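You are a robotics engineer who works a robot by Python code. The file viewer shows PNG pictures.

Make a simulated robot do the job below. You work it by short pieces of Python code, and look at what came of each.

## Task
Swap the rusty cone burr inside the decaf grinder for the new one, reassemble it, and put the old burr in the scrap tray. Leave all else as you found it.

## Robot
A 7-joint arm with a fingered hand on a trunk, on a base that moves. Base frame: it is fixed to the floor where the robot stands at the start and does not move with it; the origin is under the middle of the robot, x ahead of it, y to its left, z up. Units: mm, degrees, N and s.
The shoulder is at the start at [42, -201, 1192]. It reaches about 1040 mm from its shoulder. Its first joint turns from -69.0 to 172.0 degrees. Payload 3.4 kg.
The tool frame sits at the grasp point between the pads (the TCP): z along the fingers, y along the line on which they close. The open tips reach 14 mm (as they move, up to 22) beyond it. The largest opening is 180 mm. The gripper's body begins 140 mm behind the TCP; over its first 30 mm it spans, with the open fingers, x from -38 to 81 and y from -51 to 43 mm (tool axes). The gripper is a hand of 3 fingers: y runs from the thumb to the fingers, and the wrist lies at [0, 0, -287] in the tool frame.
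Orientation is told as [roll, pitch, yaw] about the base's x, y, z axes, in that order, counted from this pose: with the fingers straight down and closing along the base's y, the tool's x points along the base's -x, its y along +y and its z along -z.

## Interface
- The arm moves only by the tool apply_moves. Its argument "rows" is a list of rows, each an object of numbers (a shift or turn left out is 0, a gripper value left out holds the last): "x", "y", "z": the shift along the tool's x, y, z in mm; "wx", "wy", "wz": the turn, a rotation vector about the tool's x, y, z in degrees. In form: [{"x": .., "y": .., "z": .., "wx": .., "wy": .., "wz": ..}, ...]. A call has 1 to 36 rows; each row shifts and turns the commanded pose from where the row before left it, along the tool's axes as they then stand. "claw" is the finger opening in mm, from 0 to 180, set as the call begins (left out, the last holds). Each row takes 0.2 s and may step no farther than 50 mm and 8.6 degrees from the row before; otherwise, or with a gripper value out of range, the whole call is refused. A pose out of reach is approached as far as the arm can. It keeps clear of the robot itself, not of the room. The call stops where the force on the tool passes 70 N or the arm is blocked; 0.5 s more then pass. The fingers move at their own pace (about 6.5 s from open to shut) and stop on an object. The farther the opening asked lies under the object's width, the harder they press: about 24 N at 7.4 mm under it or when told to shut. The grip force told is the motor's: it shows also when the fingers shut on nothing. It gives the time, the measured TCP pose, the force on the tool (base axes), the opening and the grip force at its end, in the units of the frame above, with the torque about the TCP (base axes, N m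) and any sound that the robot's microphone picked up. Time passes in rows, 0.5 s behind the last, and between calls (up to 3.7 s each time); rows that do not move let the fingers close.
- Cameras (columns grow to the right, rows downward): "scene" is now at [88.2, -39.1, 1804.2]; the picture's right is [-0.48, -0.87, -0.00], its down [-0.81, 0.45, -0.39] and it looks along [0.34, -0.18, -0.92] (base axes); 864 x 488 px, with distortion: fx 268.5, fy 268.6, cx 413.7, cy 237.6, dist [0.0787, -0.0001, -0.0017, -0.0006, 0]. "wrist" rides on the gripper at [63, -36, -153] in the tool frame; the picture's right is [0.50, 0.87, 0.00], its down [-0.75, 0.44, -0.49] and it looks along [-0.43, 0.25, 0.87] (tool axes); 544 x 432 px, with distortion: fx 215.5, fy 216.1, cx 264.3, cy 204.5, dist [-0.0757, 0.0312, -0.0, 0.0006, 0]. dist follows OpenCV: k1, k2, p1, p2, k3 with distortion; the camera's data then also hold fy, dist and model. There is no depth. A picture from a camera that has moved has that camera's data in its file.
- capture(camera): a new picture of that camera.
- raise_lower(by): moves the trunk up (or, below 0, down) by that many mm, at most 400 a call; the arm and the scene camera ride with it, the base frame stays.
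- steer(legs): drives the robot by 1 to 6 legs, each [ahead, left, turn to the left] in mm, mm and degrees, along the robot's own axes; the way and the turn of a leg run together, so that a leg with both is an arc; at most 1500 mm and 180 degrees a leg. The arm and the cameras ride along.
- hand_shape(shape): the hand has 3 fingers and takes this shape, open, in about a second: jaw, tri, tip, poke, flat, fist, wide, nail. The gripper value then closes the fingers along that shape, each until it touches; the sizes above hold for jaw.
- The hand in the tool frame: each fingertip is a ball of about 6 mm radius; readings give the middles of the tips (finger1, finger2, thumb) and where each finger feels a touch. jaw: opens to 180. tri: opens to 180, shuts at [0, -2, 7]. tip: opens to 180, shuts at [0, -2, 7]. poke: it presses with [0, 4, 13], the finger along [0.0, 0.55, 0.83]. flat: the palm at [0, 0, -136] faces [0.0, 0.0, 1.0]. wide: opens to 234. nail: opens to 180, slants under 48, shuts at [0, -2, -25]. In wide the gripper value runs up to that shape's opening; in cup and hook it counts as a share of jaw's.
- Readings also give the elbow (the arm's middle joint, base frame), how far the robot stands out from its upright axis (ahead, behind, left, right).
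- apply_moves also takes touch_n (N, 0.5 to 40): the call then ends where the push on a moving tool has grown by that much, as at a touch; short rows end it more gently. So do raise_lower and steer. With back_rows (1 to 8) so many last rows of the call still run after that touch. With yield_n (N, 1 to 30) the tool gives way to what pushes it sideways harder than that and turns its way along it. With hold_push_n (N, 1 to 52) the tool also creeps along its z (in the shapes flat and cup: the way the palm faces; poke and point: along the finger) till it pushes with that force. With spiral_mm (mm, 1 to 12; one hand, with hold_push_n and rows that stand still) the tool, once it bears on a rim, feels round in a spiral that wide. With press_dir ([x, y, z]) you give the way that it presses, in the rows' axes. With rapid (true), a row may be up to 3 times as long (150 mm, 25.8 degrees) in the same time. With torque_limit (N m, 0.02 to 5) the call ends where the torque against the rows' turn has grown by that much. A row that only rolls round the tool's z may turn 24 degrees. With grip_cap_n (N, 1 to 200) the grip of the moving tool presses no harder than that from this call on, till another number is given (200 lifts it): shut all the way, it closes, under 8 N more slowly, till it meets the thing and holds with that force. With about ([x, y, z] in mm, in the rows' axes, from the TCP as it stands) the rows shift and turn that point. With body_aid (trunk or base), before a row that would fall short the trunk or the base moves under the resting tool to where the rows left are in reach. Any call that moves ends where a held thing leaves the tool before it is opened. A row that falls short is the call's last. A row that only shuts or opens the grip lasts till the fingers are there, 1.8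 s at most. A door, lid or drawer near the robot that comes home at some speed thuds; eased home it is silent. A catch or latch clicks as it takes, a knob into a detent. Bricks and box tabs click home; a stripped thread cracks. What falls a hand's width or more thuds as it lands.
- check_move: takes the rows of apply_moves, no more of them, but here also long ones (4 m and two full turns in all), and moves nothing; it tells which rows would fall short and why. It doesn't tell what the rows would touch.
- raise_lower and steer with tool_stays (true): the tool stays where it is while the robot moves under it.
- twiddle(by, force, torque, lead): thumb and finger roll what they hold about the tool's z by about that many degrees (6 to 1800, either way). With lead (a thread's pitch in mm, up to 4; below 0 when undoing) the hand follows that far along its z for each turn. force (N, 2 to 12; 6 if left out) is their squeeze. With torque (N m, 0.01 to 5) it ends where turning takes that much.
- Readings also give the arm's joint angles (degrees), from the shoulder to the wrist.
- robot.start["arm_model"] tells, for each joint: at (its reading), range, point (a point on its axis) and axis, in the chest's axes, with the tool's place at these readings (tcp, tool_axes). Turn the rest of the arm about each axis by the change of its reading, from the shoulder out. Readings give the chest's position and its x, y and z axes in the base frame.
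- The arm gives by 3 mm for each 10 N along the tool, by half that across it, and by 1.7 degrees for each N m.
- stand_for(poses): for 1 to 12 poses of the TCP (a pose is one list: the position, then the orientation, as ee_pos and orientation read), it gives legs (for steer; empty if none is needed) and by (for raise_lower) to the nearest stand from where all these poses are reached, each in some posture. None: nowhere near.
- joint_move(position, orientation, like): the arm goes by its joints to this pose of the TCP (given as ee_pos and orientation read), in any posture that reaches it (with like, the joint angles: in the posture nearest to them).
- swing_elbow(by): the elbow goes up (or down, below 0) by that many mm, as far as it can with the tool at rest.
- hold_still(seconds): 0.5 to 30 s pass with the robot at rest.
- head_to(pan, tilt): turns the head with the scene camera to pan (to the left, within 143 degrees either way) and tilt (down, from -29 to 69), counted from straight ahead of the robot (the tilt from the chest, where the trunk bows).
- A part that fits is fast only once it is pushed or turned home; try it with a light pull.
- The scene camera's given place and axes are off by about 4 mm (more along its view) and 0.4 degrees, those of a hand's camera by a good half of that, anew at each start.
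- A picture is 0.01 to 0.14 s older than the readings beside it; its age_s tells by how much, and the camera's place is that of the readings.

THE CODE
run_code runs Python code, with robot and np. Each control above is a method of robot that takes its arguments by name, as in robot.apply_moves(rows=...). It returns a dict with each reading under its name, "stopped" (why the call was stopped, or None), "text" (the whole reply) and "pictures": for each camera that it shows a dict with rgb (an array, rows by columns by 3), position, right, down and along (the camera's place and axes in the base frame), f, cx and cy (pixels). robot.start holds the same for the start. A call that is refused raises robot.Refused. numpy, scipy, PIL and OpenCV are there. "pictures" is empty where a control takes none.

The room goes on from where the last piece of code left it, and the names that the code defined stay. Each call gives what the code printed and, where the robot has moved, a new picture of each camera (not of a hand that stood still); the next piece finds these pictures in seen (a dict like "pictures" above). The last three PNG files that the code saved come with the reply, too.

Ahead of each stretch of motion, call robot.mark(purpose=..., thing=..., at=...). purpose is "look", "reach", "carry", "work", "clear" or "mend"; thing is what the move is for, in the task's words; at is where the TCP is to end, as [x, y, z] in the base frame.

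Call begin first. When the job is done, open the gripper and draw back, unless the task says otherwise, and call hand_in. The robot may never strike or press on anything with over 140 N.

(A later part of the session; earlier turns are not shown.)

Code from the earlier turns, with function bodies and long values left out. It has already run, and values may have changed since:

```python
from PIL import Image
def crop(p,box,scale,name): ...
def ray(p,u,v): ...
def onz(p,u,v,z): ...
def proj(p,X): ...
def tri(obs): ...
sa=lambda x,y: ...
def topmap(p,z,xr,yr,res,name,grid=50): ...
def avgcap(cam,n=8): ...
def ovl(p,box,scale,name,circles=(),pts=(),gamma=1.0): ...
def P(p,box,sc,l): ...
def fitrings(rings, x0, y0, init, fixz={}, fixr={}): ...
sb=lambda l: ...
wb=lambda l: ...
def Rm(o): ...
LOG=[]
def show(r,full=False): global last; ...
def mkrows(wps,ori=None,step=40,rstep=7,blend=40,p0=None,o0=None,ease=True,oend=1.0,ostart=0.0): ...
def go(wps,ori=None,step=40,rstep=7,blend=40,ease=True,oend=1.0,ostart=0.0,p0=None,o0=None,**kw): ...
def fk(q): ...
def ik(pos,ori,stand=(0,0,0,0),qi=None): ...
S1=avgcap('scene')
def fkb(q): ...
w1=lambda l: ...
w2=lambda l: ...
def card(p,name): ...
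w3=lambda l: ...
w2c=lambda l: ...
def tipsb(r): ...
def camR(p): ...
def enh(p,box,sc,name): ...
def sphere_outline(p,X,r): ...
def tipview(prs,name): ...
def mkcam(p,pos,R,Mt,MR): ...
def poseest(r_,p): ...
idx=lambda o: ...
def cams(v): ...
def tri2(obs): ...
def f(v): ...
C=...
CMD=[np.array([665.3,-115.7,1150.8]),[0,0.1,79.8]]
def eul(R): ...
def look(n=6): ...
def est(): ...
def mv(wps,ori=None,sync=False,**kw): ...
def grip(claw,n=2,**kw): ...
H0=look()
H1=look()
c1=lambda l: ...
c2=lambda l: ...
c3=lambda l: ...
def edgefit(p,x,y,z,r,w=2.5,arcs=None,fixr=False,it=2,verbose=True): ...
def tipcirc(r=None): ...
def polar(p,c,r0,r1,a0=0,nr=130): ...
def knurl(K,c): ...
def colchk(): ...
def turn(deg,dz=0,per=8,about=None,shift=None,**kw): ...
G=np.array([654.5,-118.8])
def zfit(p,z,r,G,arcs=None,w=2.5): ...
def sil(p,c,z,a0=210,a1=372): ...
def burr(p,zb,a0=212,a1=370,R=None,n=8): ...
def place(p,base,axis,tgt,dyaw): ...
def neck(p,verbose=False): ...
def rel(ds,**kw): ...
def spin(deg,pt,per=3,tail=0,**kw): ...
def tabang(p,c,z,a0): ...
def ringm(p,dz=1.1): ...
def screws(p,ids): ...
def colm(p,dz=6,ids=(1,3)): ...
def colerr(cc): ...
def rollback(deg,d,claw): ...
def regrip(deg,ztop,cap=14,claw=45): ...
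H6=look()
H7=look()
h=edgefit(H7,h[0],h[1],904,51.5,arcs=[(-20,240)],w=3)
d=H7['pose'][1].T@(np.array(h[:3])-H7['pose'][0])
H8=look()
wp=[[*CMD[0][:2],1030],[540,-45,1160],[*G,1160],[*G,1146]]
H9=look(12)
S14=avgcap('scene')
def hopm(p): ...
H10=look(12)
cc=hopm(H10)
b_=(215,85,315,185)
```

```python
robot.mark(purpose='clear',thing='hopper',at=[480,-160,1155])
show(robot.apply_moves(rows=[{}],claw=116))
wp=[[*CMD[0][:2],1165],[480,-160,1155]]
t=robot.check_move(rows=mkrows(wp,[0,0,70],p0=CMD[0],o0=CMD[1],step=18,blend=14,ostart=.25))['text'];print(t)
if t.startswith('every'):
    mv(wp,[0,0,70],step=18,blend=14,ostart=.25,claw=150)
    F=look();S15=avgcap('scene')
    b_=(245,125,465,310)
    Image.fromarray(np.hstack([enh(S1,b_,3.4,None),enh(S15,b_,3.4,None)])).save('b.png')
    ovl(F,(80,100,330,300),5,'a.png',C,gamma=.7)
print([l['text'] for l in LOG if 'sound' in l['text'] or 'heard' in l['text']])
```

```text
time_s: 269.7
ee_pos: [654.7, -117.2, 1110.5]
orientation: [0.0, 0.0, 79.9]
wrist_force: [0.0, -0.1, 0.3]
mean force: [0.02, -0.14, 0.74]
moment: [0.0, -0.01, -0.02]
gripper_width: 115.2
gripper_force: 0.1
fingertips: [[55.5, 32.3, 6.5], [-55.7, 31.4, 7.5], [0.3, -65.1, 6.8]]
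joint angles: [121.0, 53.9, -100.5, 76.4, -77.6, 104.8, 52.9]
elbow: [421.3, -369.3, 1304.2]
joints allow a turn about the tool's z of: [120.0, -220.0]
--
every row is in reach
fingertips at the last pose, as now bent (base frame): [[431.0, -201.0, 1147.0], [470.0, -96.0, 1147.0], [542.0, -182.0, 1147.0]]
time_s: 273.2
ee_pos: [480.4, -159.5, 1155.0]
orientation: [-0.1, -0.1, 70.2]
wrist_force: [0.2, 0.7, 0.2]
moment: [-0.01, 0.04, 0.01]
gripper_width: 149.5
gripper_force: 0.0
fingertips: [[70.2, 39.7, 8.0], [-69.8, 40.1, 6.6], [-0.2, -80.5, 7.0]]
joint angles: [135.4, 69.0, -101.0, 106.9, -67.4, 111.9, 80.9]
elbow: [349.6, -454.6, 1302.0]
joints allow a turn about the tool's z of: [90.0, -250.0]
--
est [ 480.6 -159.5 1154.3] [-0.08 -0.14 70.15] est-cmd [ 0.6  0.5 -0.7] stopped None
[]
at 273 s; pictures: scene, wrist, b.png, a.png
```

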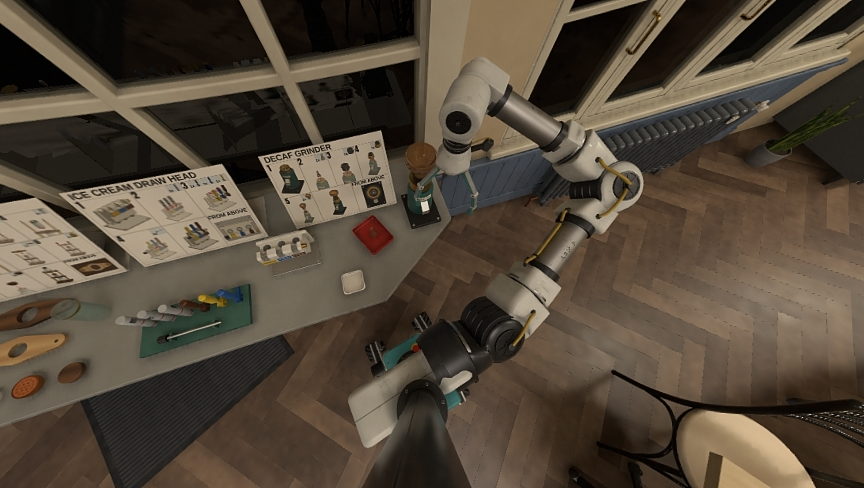

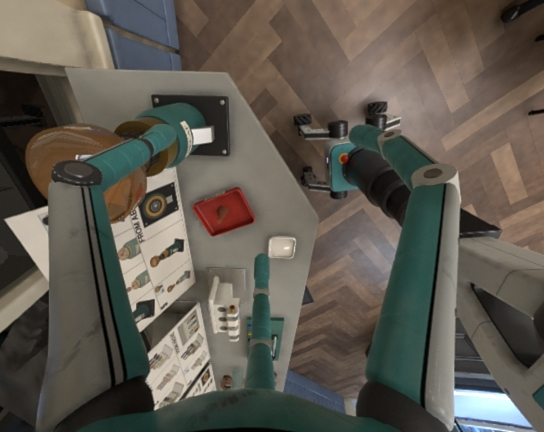

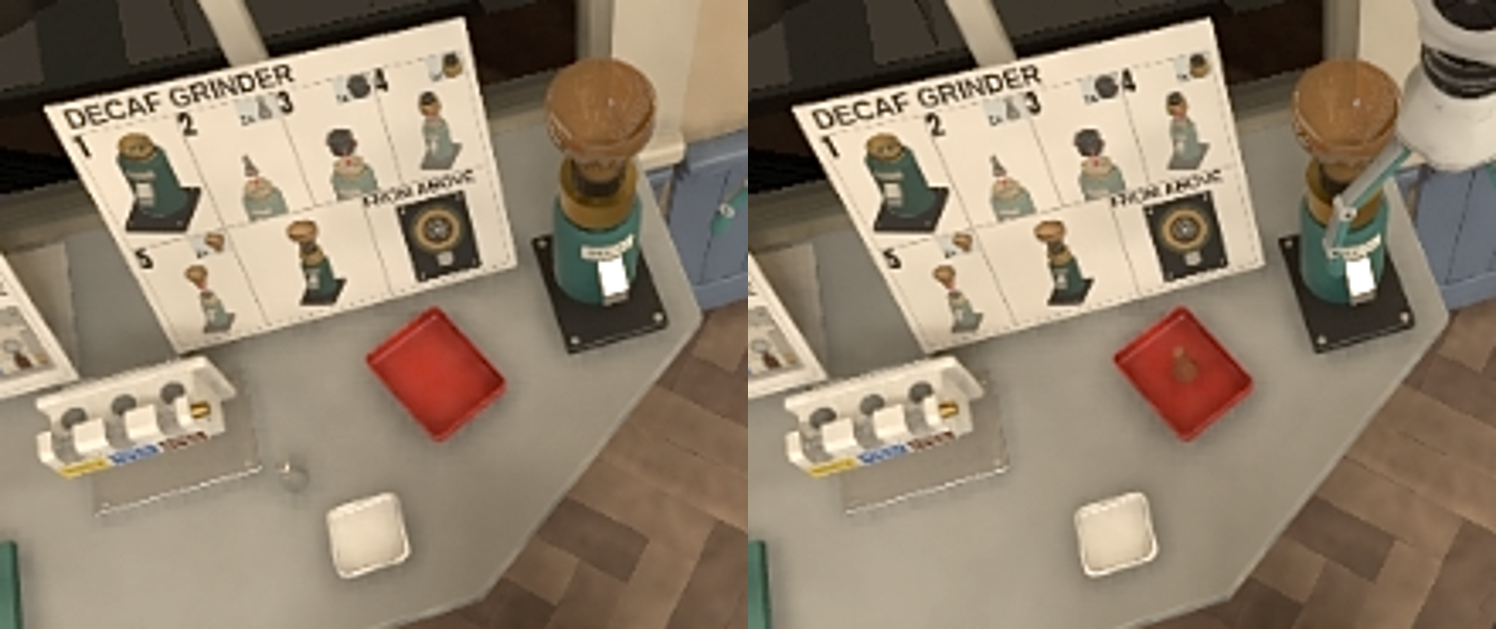

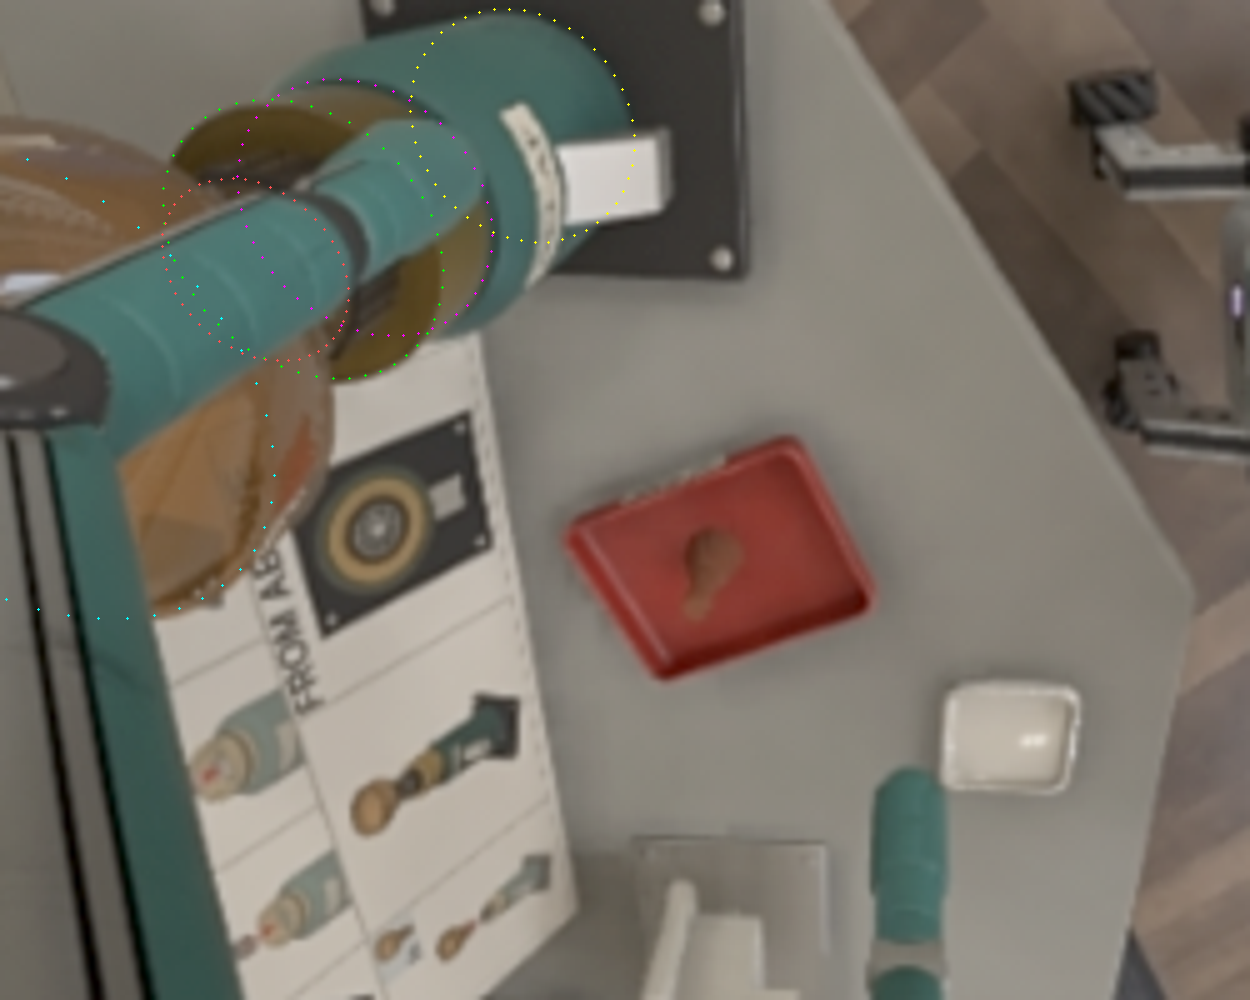

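Request:
hand_in()

```text
Handed in.
```

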